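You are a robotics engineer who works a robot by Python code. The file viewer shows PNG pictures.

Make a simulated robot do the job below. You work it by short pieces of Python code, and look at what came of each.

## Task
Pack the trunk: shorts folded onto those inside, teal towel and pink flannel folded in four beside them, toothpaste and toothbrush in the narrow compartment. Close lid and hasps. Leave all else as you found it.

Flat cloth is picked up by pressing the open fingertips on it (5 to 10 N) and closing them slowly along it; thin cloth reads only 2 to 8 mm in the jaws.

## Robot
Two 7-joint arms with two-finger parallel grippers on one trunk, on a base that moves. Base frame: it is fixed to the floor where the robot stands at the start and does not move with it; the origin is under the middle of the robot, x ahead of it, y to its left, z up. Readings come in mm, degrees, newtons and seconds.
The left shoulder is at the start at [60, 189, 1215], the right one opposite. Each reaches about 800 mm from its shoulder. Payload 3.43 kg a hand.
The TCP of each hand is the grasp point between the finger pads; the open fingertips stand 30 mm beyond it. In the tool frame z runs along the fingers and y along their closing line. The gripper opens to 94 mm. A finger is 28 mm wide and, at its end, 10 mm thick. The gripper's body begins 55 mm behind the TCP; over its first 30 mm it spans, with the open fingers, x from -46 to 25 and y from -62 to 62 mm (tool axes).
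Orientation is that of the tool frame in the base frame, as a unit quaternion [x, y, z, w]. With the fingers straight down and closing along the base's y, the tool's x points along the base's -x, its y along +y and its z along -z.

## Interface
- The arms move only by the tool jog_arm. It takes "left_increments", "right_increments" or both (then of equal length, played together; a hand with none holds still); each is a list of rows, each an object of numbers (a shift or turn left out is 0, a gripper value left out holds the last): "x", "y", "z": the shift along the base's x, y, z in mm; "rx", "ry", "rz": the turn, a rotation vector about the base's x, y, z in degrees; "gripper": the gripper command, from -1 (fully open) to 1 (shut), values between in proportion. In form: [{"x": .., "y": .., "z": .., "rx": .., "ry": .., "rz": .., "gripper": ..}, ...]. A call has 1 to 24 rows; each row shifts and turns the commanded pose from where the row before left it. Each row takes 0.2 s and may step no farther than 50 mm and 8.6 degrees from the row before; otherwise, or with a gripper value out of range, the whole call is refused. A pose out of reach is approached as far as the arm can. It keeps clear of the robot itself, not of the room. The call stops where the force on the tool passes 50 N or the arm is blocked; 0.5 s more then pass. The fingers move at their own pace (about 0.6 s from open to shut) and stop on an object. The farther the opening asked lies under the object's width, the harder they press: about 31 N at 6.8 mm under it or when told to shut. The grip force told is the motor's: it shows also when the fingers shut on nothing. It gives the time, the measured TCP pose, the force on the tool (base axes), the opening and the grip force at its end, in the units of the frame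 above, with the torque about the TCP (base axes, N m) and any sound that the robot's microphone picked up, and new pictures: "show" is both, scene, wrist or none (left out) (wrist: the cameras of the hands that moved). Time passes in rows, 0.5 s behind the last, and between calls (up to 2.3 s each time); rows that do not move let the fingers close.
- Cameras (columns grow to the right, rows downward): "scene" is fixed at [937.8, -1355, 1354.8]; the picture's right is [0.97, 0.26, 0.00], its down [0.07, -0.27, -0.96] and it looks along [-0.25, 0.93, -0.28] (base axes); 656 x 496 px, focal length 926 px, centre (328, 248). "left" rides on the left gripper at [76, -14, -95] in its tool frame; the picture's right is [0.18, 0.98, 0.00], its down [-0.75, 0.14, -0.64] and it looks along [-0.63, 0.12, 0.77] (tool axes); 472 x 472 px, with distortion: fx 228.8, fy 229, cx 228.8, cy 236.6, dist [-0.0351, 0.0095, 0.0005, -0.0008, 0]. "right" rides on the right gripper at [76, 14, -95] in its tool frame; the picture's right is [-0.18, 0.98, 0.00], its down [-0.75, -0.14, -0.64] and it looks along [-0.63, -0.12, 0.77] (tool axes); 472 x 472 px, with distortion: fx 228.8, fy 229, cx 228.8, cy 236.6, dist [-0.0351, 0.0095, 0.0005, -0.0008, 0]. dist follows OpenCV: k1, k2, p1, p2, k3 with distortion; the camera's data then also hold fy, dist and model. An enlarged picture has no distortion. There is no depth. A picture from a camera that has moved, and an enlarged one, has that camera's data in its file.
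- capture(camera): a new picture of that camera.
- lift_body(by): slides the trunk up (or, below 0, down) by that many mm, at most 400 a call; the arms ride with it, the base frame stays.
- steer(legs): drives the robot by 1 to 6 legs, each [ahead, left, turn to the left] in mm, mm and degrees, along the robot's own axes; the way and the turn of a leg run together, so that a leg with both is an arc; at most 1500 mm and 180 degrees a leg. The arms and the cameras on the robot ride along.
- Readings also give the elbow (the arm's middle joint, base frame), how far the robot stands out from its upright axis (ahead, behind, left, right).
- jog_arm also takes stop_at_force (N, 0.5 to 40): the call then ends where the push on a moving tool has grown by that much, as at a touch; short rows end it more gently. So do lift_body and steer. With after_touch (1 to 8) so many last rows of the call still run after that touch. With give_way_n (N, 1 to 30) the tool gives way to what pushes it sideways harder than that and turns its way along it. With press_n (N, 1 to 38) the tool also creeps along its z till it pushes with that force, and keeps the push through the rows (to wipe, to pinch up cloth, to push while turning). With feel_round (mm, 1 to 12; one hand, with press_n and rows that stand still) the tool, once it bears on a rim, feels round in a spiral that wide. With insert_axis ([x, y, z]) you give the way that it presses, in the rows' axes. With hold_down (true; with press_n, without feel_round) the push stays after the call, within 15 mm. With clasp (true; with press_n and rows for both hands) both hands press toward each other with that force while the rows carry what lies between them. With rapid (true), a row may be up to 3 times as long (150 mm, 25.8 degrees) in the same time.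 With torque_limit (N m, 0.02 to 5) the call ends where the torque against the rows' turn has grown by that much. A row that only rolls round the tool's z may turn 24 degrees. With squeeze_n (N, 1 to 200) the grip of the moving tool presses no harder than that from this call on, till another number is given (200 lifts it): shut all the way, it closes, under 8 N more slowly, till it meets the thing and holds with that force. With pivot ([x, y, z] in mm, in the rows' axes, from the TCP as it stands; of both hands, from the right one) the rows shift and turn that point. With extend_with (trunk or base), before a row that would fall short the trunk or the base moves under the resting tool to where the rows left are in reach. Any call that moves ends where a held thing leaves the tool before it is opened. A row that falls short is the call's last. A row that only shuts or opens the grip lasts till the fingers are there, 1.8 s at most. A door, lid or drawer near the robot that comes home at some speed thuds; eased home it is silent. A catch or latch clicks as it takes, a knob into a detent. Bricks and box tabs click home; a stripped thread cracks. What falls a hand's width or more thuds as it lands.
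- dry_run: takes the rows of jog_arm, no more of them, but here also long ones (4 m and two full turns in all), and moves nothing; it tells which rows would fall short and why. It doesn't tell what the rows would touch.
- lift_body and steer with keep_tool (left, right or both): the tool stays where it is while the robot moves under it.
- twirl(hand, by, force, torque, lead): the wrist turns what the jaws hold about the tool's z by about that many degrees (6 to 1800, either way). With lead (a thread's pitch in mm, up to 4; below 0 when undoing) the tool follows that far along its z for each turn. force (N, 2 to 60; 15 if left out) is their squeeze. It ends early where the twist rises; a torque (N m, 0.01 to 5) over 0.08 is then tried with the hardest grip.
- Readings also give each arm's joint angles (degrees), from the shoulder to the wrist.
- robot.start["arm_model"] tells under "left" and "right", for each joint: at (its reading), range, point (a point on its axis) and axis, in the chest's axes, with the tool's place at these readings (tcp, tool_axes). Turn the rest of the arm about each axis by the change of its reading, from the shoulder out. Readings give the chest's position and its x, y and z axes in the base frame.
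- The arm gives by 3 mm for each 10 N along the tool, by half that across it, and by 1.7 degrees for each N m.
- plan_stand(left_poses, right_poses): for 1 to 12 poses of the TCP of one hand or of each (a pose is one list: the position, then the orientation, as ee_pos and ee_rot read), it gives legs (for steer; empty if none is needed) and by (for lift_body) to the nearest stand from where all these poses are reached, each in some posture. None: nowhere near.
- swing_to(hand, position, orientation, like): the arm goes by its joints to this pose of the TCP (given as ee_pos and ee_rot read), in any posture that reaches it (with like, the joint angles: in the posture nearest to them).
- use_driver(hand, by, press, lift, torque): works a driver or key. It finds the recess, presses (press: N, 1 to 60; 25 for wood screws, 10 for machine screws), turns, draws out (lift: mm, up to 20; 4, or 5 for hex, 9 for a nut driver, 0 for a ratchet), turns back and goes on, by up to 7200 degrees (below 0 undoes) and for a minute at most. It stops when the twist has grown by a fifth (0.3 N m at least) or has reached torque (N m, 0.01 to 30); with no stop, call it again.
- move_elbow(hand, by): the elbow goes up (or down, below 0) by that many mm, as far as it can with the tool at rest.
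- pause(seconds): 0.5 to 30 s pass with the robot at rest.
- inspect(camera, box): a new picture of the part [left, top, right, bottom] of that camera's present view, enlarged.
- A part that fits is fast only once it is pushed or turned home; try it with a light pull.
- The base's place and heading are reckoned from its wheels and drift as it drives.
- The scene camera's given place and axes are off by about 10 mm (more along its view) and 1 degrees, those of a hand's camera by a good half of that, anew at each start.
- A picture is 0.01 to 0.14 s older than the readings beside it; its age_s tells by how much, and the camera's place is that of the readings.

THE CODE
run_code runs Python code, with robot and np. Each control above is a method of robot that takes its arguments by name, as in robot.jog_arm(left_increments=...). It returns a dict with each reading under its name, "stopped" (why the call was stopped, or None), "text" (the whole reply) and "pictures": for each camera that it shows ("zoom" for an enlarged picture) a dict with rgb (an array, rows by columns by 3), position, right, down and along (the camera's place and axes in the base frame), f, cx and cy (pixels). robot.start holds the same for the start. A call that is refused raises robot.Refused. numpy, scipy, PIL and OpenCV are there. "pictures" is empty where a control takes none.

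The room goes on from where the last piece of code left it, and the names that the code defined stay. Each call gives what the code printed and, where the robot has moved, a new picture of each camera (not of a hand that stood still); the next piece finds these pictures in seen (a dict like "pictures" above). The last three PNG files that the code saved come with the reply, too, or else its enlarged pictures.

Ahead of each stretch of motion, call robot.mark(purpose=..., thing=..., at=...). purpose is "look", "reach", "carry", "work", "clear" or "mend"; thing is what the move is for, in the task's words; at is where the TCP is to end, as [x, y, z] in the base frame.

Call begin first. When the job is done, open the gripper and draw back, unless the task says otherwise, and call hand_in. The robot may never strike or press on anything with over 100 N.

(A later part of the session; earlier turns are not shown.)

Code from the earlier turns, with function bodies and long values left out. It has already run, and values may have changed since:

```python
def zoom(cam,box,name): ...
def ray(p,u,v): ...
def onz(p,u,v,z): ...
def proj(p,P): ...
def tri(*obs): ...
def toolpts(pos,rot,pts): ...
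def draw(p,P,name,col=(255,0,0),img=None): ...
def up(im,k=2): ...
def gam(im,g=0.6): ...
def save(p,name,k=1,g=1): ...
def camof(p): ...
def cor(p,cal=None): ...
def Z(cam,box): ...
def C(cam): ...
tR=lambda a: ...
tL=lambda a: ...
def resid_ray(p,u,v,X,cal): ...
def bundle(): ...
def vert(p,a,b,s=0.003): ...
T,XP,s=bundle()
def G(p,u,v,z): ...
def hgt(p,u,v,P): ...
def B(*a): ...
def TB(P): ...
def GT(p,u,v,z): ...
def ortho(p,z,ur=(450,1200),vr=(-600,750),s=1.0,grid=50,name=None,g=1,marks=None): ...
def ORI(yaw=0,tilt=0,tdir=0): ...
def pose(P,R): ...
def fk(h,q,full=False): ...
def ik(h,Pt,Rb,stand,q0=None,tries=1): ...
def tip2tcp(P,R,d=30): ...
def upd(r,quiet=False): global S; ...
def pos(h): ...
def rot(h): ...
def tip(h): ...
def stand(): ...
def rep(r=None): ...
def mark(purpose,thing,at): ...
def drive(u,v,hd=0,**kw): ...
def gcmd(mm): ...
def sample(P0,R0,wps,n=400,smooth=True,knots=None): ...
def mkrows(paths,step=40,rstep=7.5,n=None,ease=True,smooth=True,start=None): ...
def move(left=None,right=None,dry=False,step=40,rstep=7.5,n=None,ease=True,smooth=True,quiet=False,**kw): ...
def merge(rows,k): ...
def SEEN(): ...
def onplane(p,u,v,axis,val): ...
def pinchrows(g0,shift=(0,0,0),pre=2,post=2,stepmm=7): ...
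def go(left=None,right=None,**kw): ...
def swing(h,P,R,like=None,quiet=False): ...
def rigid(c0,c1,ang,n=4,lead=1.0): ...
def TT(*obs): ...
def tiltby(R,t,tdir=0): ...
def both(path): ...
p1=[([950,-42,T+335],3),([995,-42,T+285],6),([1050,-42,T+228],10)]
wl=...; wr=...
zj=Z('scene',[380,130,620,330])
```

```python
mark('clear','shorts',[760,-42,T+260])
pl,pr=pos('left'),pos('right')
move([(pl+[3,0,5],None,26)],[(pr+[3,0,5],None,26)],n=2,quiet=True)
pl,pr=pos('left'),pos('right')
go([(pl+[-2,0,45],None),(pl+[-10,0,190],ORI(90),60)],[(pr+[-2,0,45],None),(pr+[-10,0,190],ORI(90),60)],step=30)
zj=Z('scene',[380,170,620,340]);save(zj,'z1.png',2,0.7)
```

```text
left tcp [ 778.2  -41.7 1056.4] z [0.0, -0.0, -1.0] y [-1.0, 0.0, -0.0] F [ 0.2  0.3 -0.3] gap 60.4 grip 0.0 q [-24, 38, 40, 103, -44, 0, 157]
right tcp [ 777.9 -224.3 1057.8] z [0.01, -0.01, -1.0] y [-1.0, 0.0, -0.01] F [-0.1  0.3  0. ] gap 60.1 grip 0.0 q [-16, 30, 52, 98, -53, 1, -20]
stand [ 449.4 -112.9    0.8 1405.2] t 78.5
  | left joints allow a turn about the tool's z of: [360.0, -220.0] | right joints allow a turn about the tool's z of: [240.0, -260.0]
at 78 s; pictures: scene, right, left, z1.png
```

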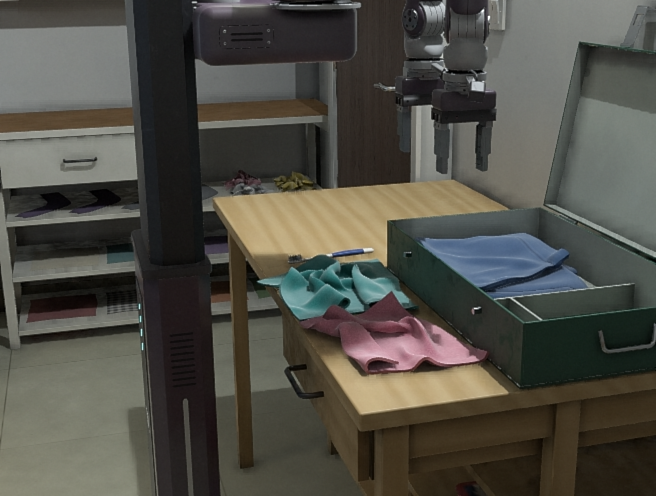

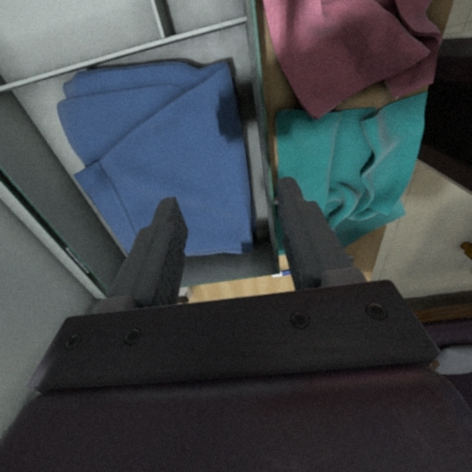

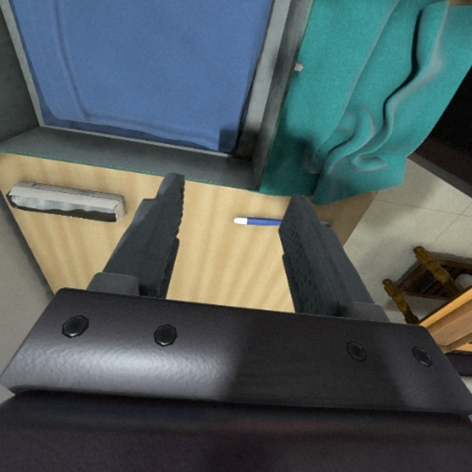

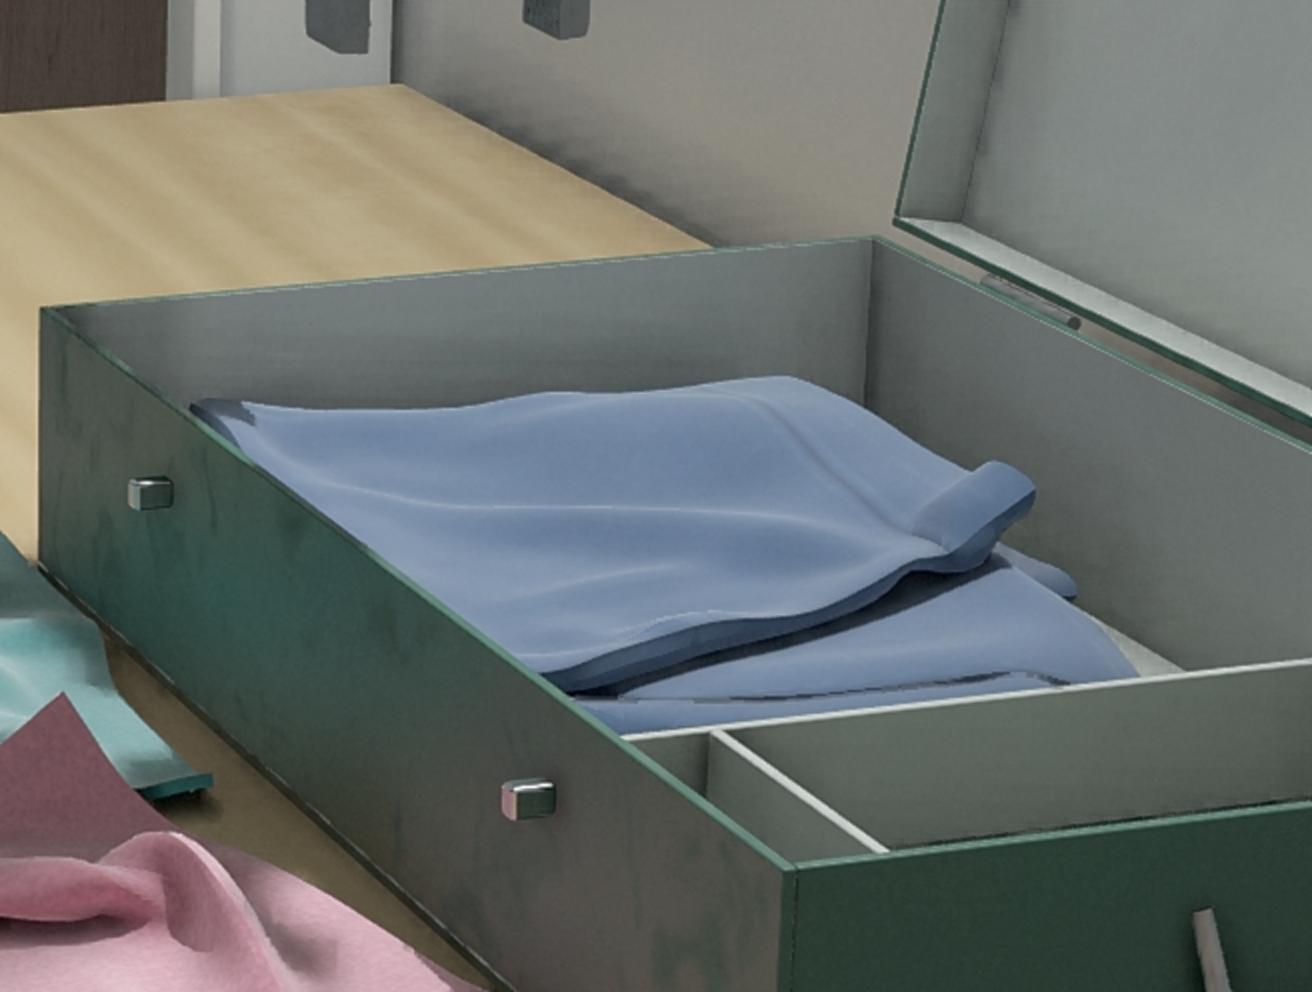

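```python
SEEN();R8=seen['right'];L8=seen['left']
zr8=Z('right',[30,10,300,280]);save(zr8,'z1.png',2,0.6)
zr9=Z('right',[260,60,450,270]);save(zr9,'z2.png',2,0.6)
zl9=Z('left',[250,0,472,222]);save(zl9,'z3.png',2,0.6)
```

```text
at 78 s; pictures: z1.png, z2.png, z3.png
```

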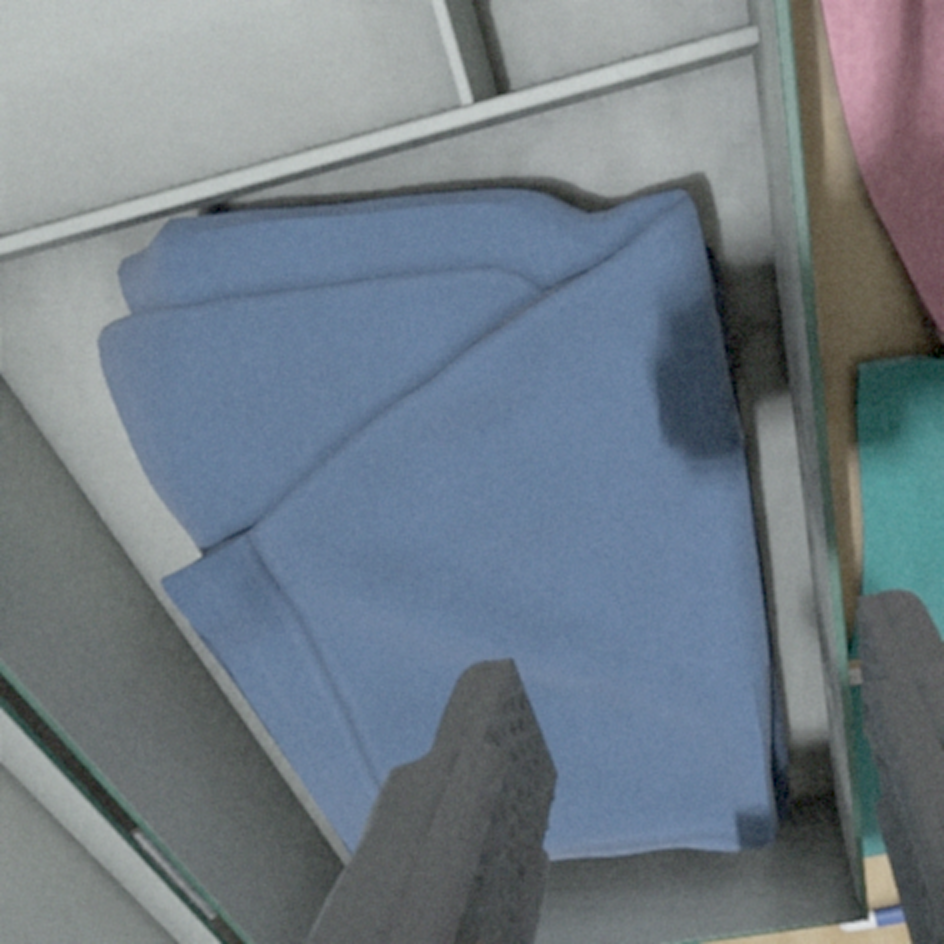

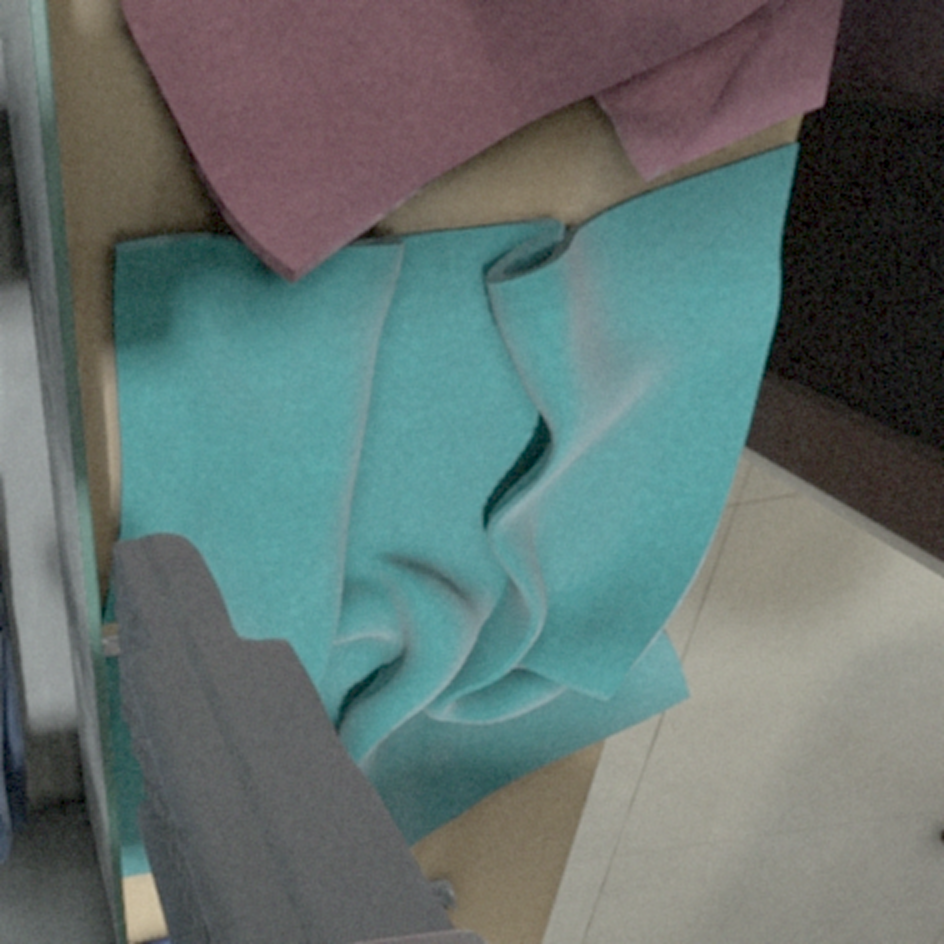

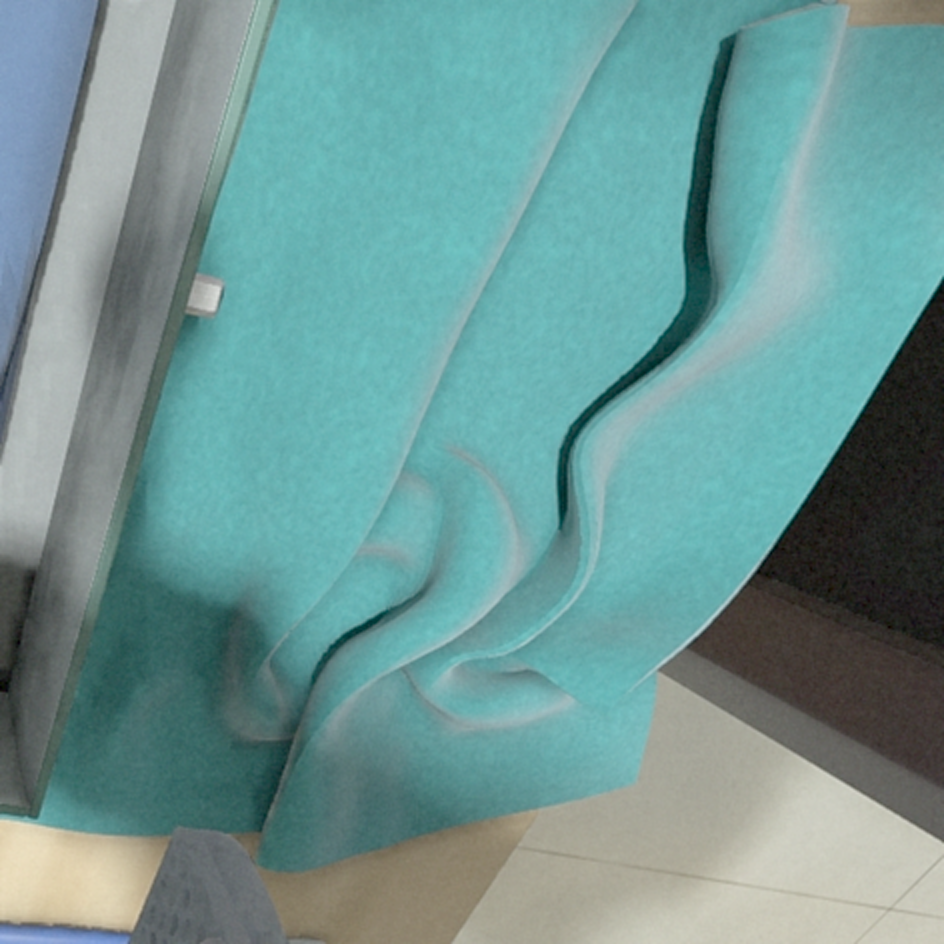

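```python
a=ortho(R8,T+8,ur=(440,780),vr=(-330,130),s=1.7,g=0.6)
b=ortho(L8,T+8,ur=(440,780),vr=(-280,150),s=1.7,g=0.6)
save(np.hstack([b,a]),'z1.png')
zs9=Z('scene',[250,230,430,340]);save(zs9,'z2.png',2,0.8)
```

```text
at 78 s; pictures: z1.png, z2.png
```

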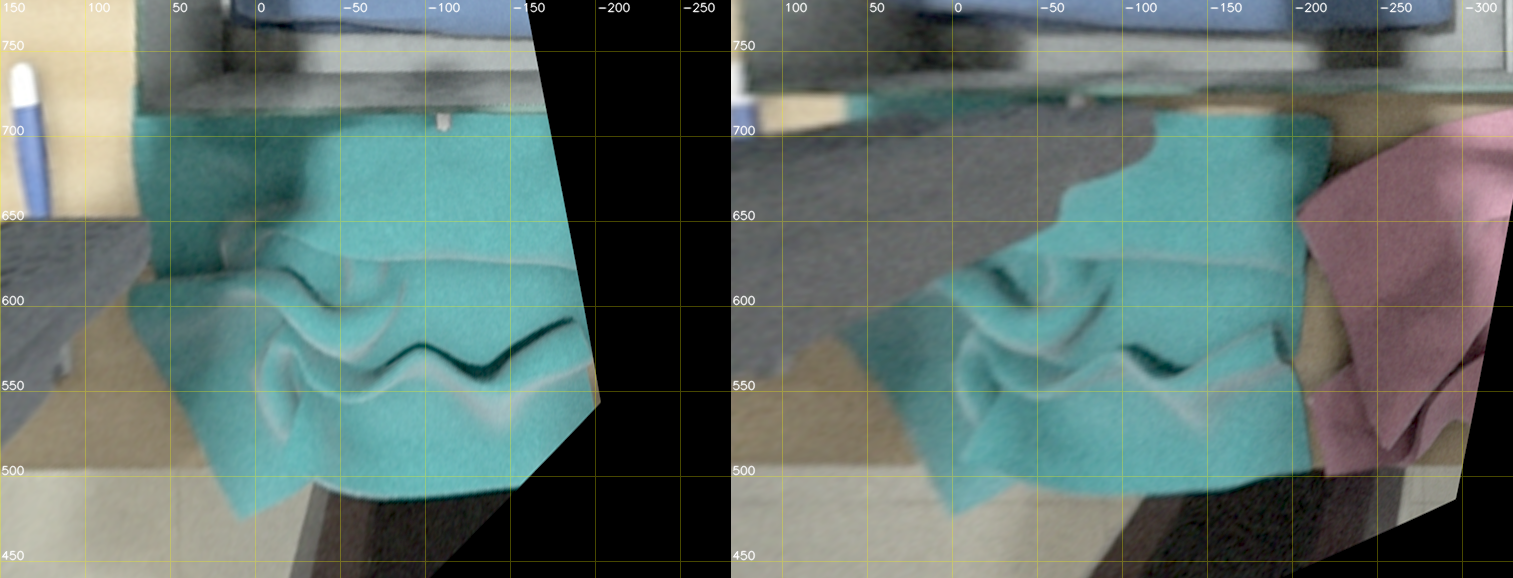

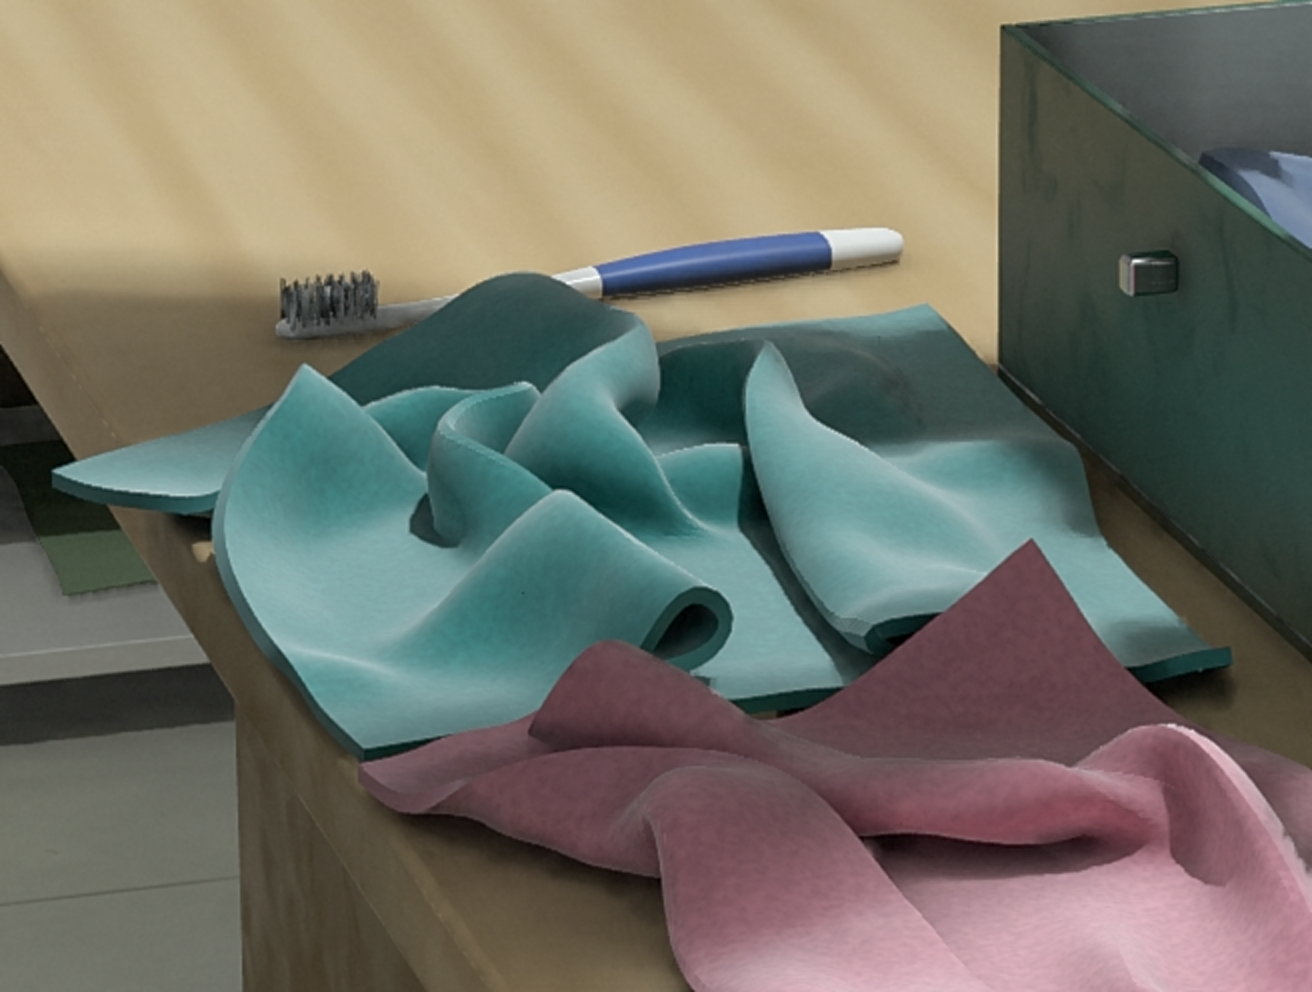

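```python
print('pink apex',TT((zr9,292/2,280/2),(zs9,1032/2,540/2)))
print('B',TT((zr9,116/2,245/2),(zs9,1231/2,650/2)),GT(zr9,116/2,245/2,T+6))
Ry=ORI(-3)
mark('reach','teal towel',[682,30,T+36])
wl=[([700,0,T+200],ORI(40),52),([680,30,T+110],Ry)];wr=[([700,-200,T+200],ORI(40),52),([680,-177,T+110],Ry)]
go(wl,wr,rstep=8)
```

```text
pink apex (array([ 666., -212.,   40.]), [3.5, 3.5])
B (array([ 713., -224.,   11.]), [2.8, 2.8]) [ 709.3 -221.7  785.2]
left tcp [680.   31.1 888.8] z [0.0, 0.0, -1.0] y [0.05, 1.0, 0.0] F [-0.   0.1  0. ] gap 52.5 grip 0.1 q [-15, 66, 56, 83, 0, -25, 11]
right tcp [ 680.8 -176.5  889.4] z [-0.0, 0.0, -1.0] y [0.05, 1.0, 0.0] F [0.4 0.3 0.1] gap 52.1 grip 0.0 q [-36, 52, 81, 56, -2, -9, 41]
stand [ 449.4 -112.9    0.8 1402.8] t 82.4
  | left joints allow a turn about the tool's z of: [180.0, -160.0] | right joints allow a turn about the tool's z of: [150.0, -240.0]
at 82 s; pictures: scene, right, left
```

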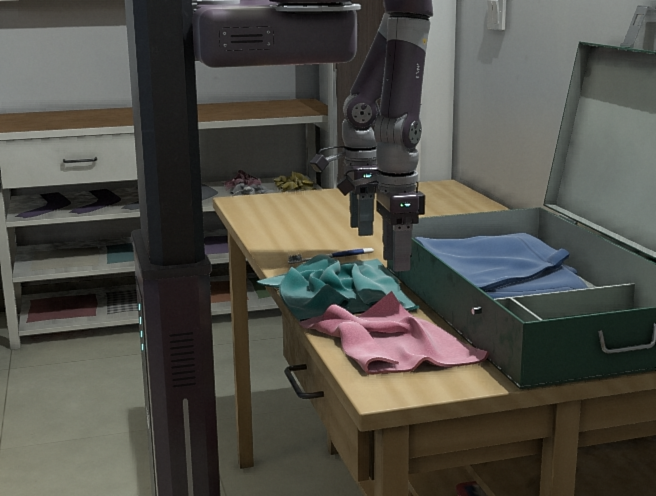

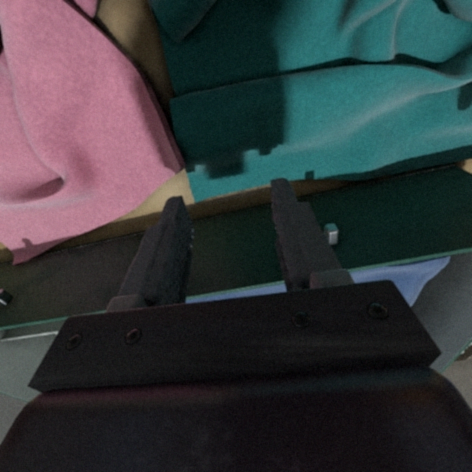

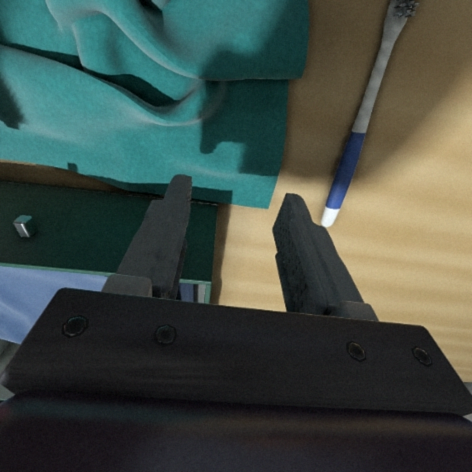

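```python
SEEN();R9=seen['right'];L9=seen['left']
a=ortho(R9,T+5,ur=(580,800),vr=(-300,-50),s=3,g=0.6)
b=ortho(L9,T+5,ur=(580,800),vr=(-100,150),s=3,g=0.6)
save(np.hstack([b,a]),'z1.png')
print('staple',TT((R9,331,234),(L9,24,227)))
print('wall top L',GT(L9,210,283,T+99),GT(L9,0,263,T+99),'R',GT(R9,0,328,T+99),GT(R9,472,252,T+99))
```

```text
staple (array([ 723., -111.,   72.]), [1.6, 1.6])
wall top L [729.9  20.5 878.2] [ 728.1 -110.2  878.2] R [ 739.6 -399.5  878.2] [738.1 -30.1 878.2]
at 82 s; pictures: z1.png
```

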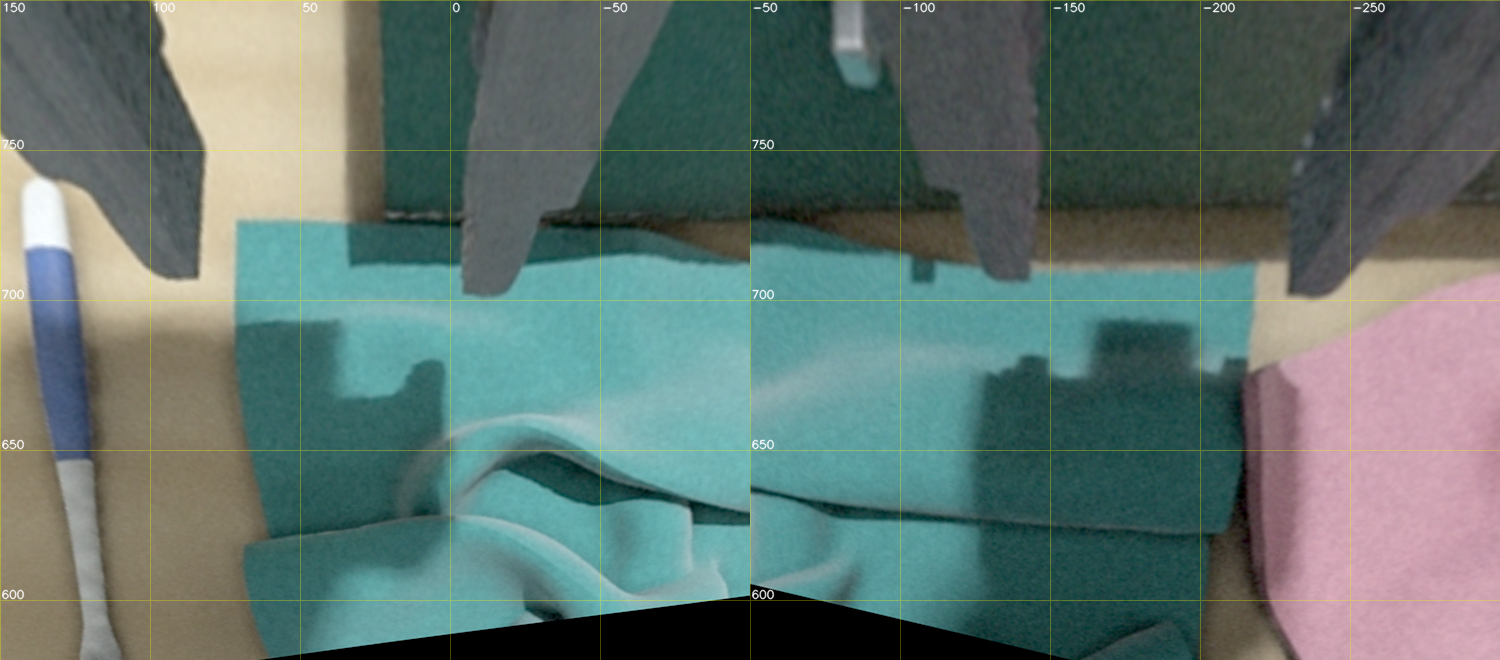

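```python
Ry=ORI(0)
go([([678,32,T+46],Ry)],[([679,-175,T+46],Ry)],step=25,quiet=True)
r=upd(robot.jog_arm(left_increments=[{}]*5,right_increments=[{}]*5,press_n=7))
print(tip('left'),tip('right'))
if max(tip('left')[2],tip('right')[2])<T+14:
    r=upd(robot.jog_arm(left_increments=pinchrows(52,(0,-20,0),pre=1),right_increments=pinchrows(52,(0,20,0),pre=1),press_n=7))
zj=Z('scene',[250,190,450,340]);save(zj,'z1.png',2,0.8)
```

```text
left tcp [678.1  32.  815.6] z [0.0, -0.01, -1.0] y [0.01, 1.0, -0.01] F [0.2 0.4 0. ] gap 52.5 grip 0.0 q [-14, 83, 52, 67, -1, -22, 14]
right tcp [ 678.2 -175.3  820.4] z [0.0, 0.0, -1.0] y [-0.0, 1.0, 0.0] F [0.4 1.  3.4] gap 52.1 grip 0.0 q [-36, 73, 73, 42, 0, -8, 37]
stand [ 449.4 -112.8    0.8 1402.8] t 85.2
  | left joints allow a turn about the tool's z of: [180.0, -150.0] | right joints allow a turn about the tool's z of: [130.0, -210.0]
[678.2  31.7 785.6] [ 678.2 -175.2  790.4]
left tcp [676.6  11.7 812.9] z [0.0, 0.0, -1.0] y [-0.0, 1.0, 0.0] F [-0.   1.8  7.4] gap 6.6 grip 10.3 q [-21, 84, 51, 66, 0, -21, 20]
right tcp [ 678.4 -155.3  818.8] z [-0.0, -0.0, -1.0] y [-0.0, 1.0, -0.0] F [ 0.  -0.4  7.2] gap 8.2 grip 30.2 q [-40, 74, 72, 40, 0, -5, 41]
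stand [ 449.4 -112.9    0.8 1402.9] t 87.5
  | left joints allow a turn about the tool's z of: [190.0, -150.0] | right joints allow a turn about the tool's z of: [10.0, -210.0]
at 87 s; pictures: scene, right, left, z1.png
```

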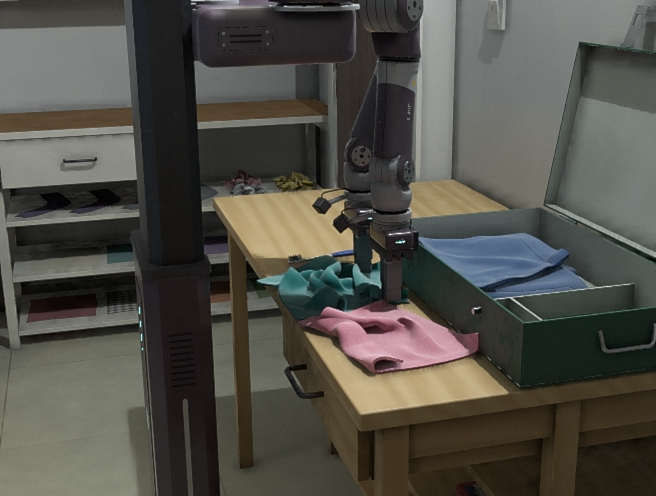

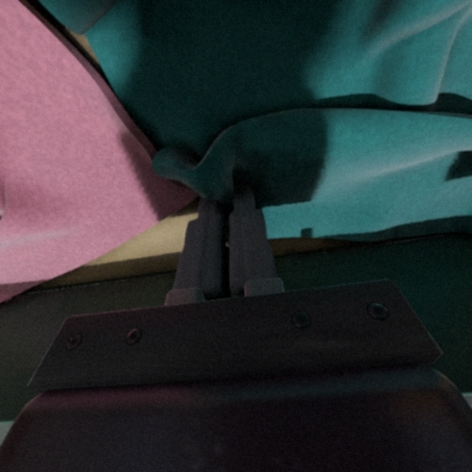

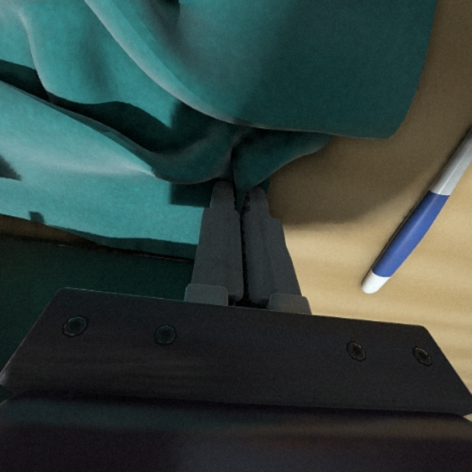

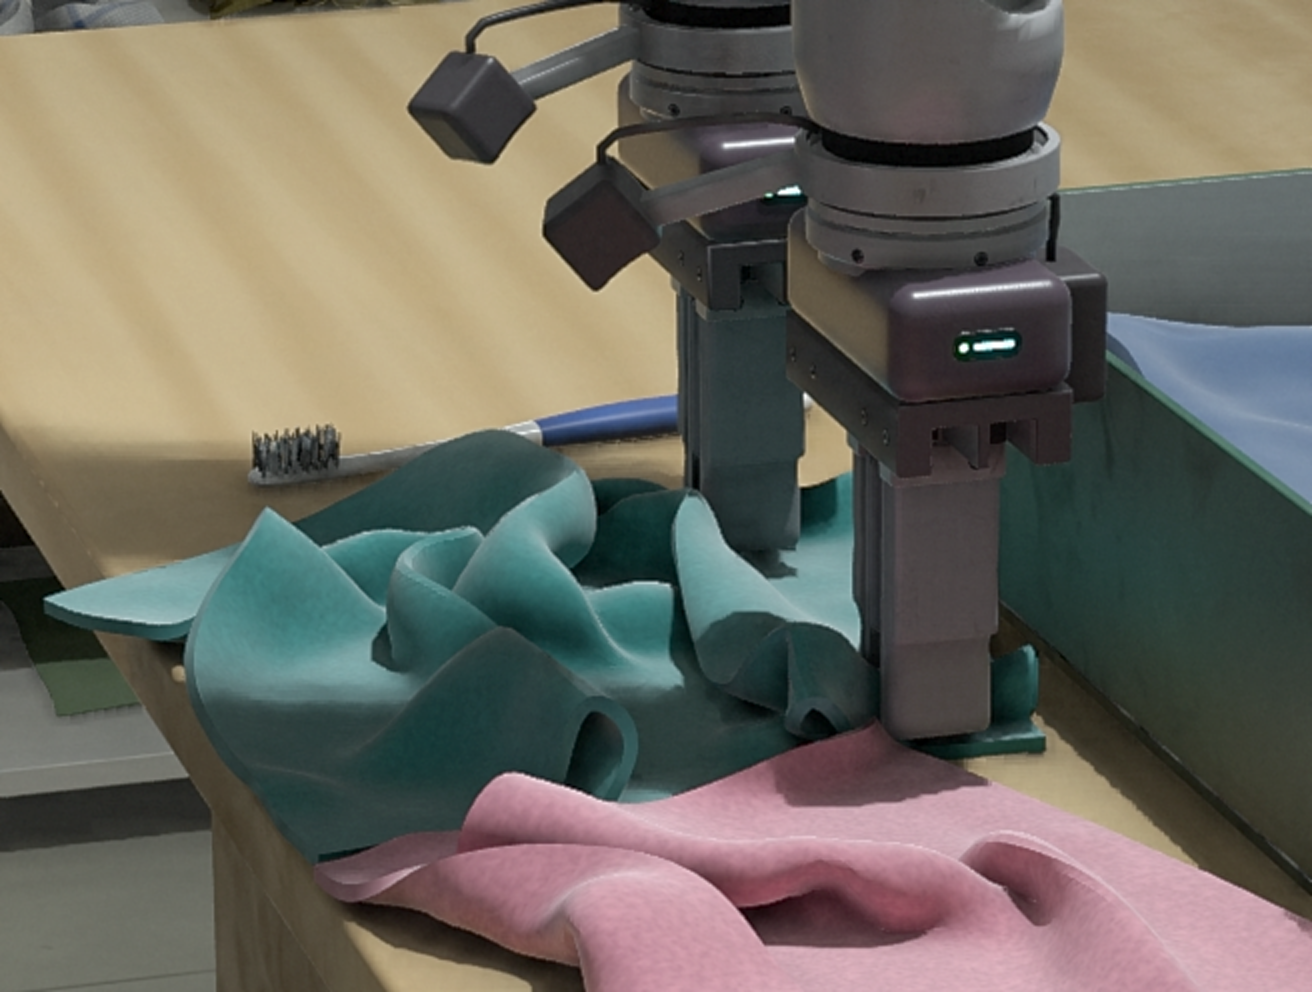

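```python
mark('carry','teal towel',[760,12,T+470])
go([(pos('left')+[0,0,80],None,0)],[(pos('right')+[0,0,75],None,0)],step=22)
zj=Z('scene',[250,170,480,360]);save(zj,'z1.png',2,0.8)
```

```text
left tcp [677.9  11.4 891. ] z [0.0, 0.0, -1.0] y [-0.0, 1.0, 0.0] F [ 0.3  0.5 -0.3] gap 6.3 grip 9.1 q [-21, 65, 56, 82, 0, -24, 20]
right tcp [ 679.  -155.5  892.6] z [-0.0, -0.0, -1.0] y [-0.0, 1.0, -0.0] F [-0.   0.4 -0.3] gap 7.9 grip 29.4 q [-40, 51, 80, 55, 0, -6, 41]
stand [ 449.4 -112.9    0.8 1402.8] t 89.0
  | left joints allow a turn about the tool's z of: [190.0, -150.0] | right joints allow a turn about the tool's z of: [290.0, -360.0]
at 89 s; pictures: scene, right, left, z1.png
```

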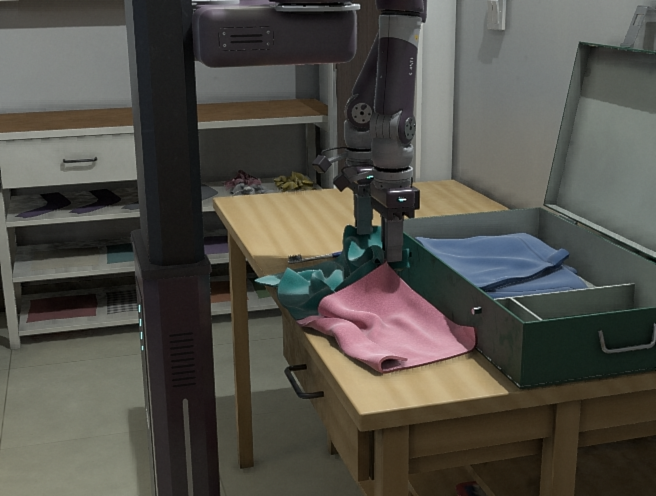

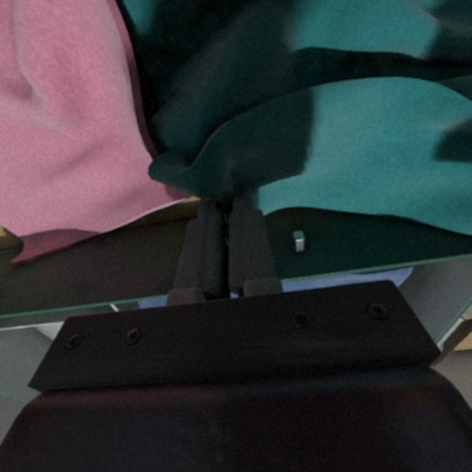

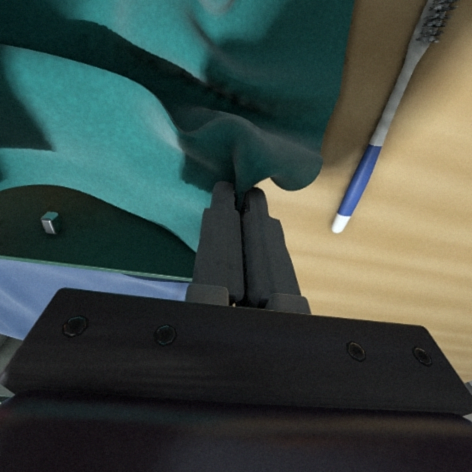

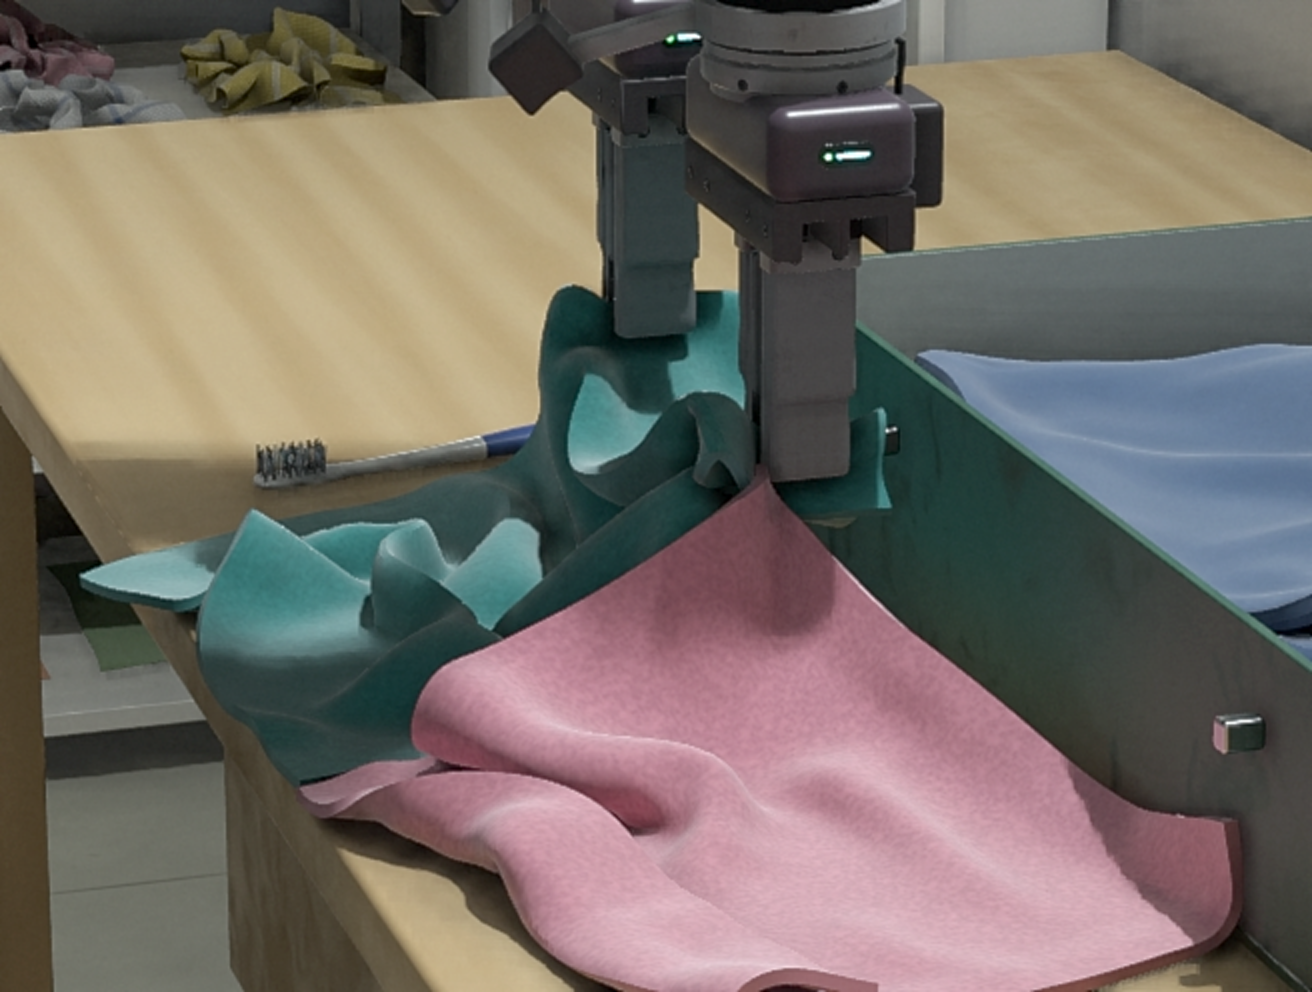

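```python
go([(pos('left')+[5,8,90],None,0)],[(pos('right')+[5,8,90],None,0)],step=30)
zj=Z('scene',[250,130,500,380]);save(zj,'z1.png',2,0.8)
```

```text
left tcp [682.8  19.5 980.7] z [0.0, 0.0, -1.0] y [-0.0, 1.0, 0.0] F [-0.2 -0.1 -0.2] gap 6.3 grip 8.9 q [-18, 46, 58, 99, 0, -23, 17]
right tcp [ 683.7 -147.   982.5] z [-0.0, -0.0, -1.0] y [-0.0, 1.0, -0.0] F [ 0.   0.7 -0.5] gap 7.9 grip 29.0 q [-41, 32, 78, 76, 1, -5, 41]
stand [ 449.4 -112.9    0.8 1409.9] t 90.5
  | left joints allow a turn about the tool's z of: [190.0, -150.0] | right joints allow a turn about the tool's z of: [290.0, -360.0]
at 91 s; pictures: scene, right, left, z1.png
```

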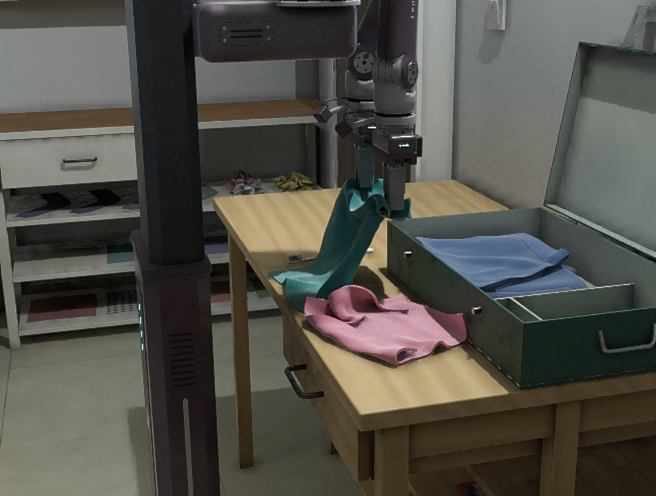

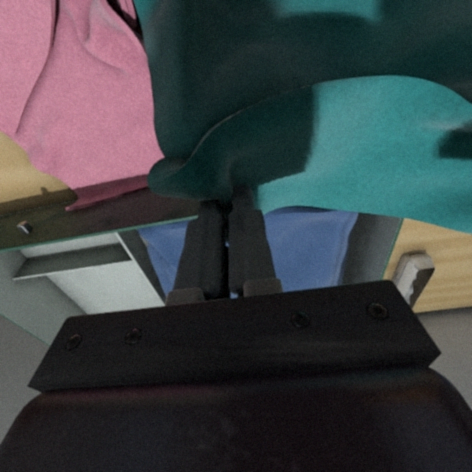

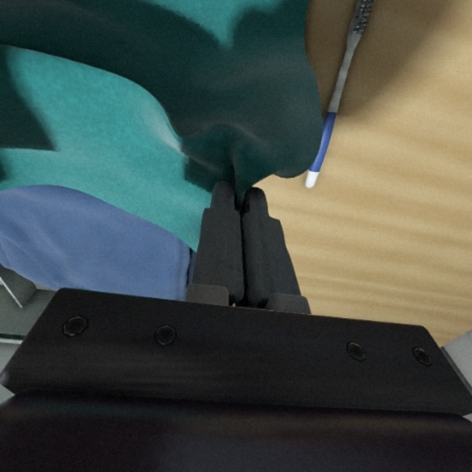

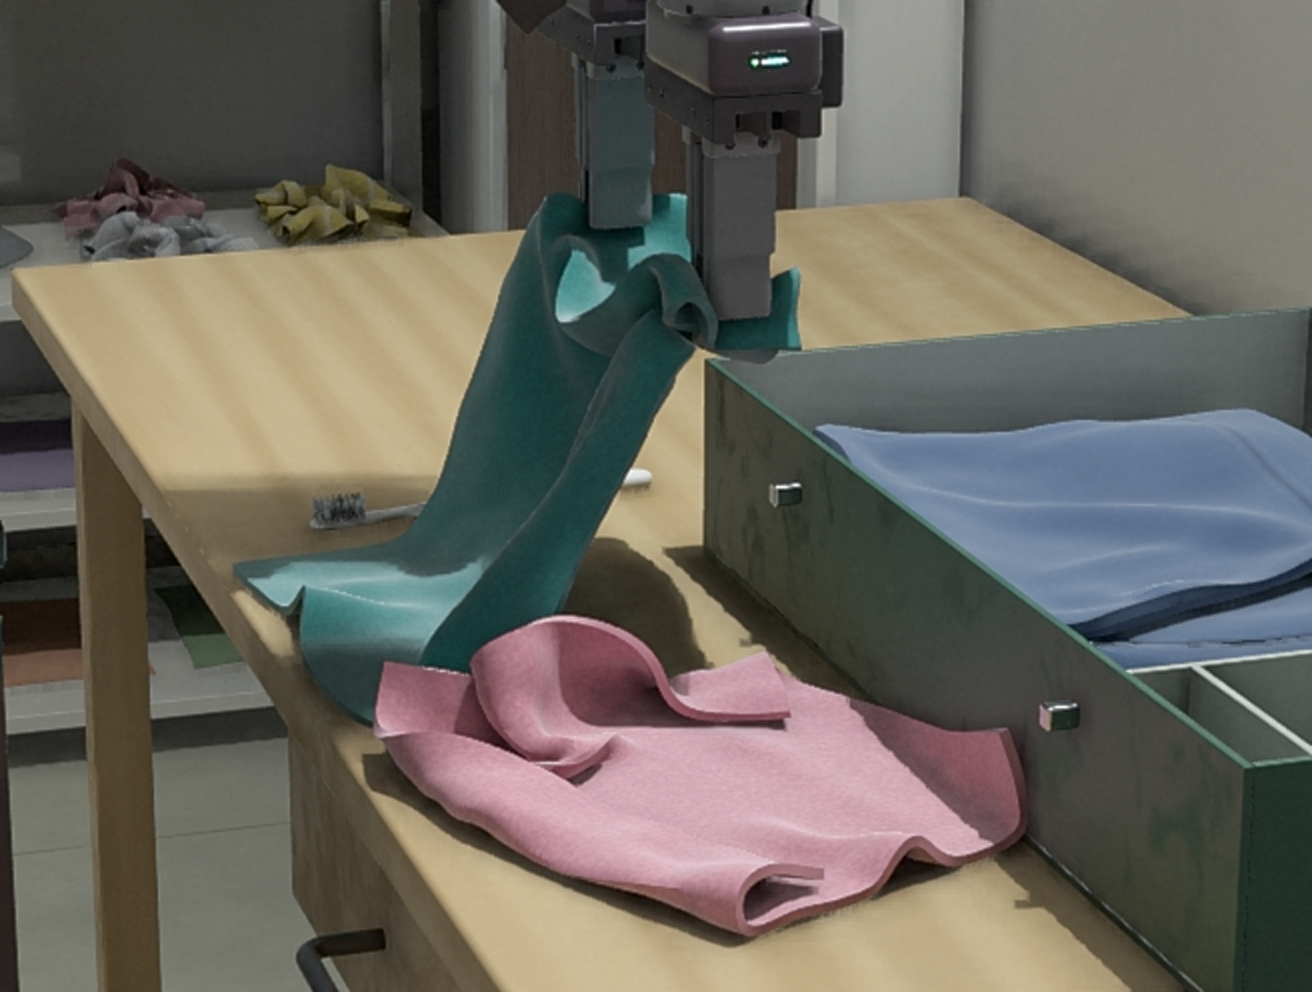

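```python
go([([700,22,T+320],None,0),([730,24,T+445],None)],[([700,-150,T+320],None,0),([730,-152,T+445],None)],step=35)
zj=Z('scene',[250,20,500,340]);save(zj,'z1.png',2,0.8)
```

```text
Traceback (most recent call last):
  File "code58", line 2, in <module>
    go([([700,22,T+320],None,0),([730,24,T+445],None)],[([700,-150,T+320],None,0),([730,-152,T+445],None)],step=35)
    ~~^^^^^^^^^^^^^^^^^^^^^^^^^^^^^^^^^^^^^^^^^^^^^^^^^^^^^^^^^^^^^^^^^^^^^^^^^^^^^^^^^^^^^^^^^^^^^^^^^^^^^^^^^^^^^
  File "code28", line 8, in go
    raise RuntimeError('not run: '+r['text'])
RuntimeError: not run: left hand would fall short: row 5, 6, 7, 8, 9 (row 5: the arm would meet the robot's body; short by 26.0 mm and 0.0 degrees; another posture of the arm reaches the last pose; with extend_with the robot looks for a place from which the rows are in reach)
right hand would fall short: row 5, 6, 7, 8, 9 (row 5: the arm would meet the robot's body; short by 19.0 mm and 0.0 degrees; another posture of the arm reaches the last pose; with extend_with the robot looks for a place from which the rows are in reach)
at 91 s; pictures: scene
```

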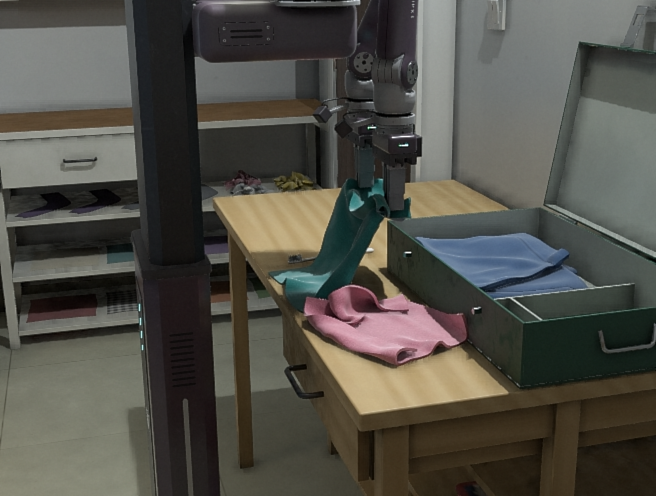

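```python
for uu in (745,760,775,790):
    wl=[([uu-25,22,T+300],None,0),([uu,23,T+370],None),([uu,24,T+450],None)];wr=[([uu-25,-150,T+300],None,0),([uu,-151,T+370],None),([uu,-152,T+450],None)]
    r=move(wl,wr,dry=True,step=35)
    if 'every row' in r['text']: break
go(wl,wr,step=35)
zj=Z('scene',[280,0,530,320]);save(zj,'z1.png',2,0.8)
```

```text
dry 9 rows: every row is in reach
left tcp [ 744.6   24.2 1229. ] z [0.0, -0.0, -1.0] y [-0.0, 1.0, -0.0] F [ 0.   0.1 -0.5] gap 6.3 grip 9.0 q [-13, 1, 34, 126, 0, 19, 12]
right tcp [ 744.7 -152.  1228.8] z [-0.0, 0.0, -1.0] y [-0.0, 1.0, 0.0] F [-0.   0.4 -0.6] gap 7.9 grip 29.2 q [-32, -9, 55, 104, 0, 30, 32]
stand [ 449.4 -112.9    0.8 1408.7] t 93.1
  | left joints allow a turn about the tool's z of: [180.0, -160.0] | right joints allow a turn about the tool's z of: [140.0, -200.0]
at 93 s; pictures: scene, right, left, z1.png
```

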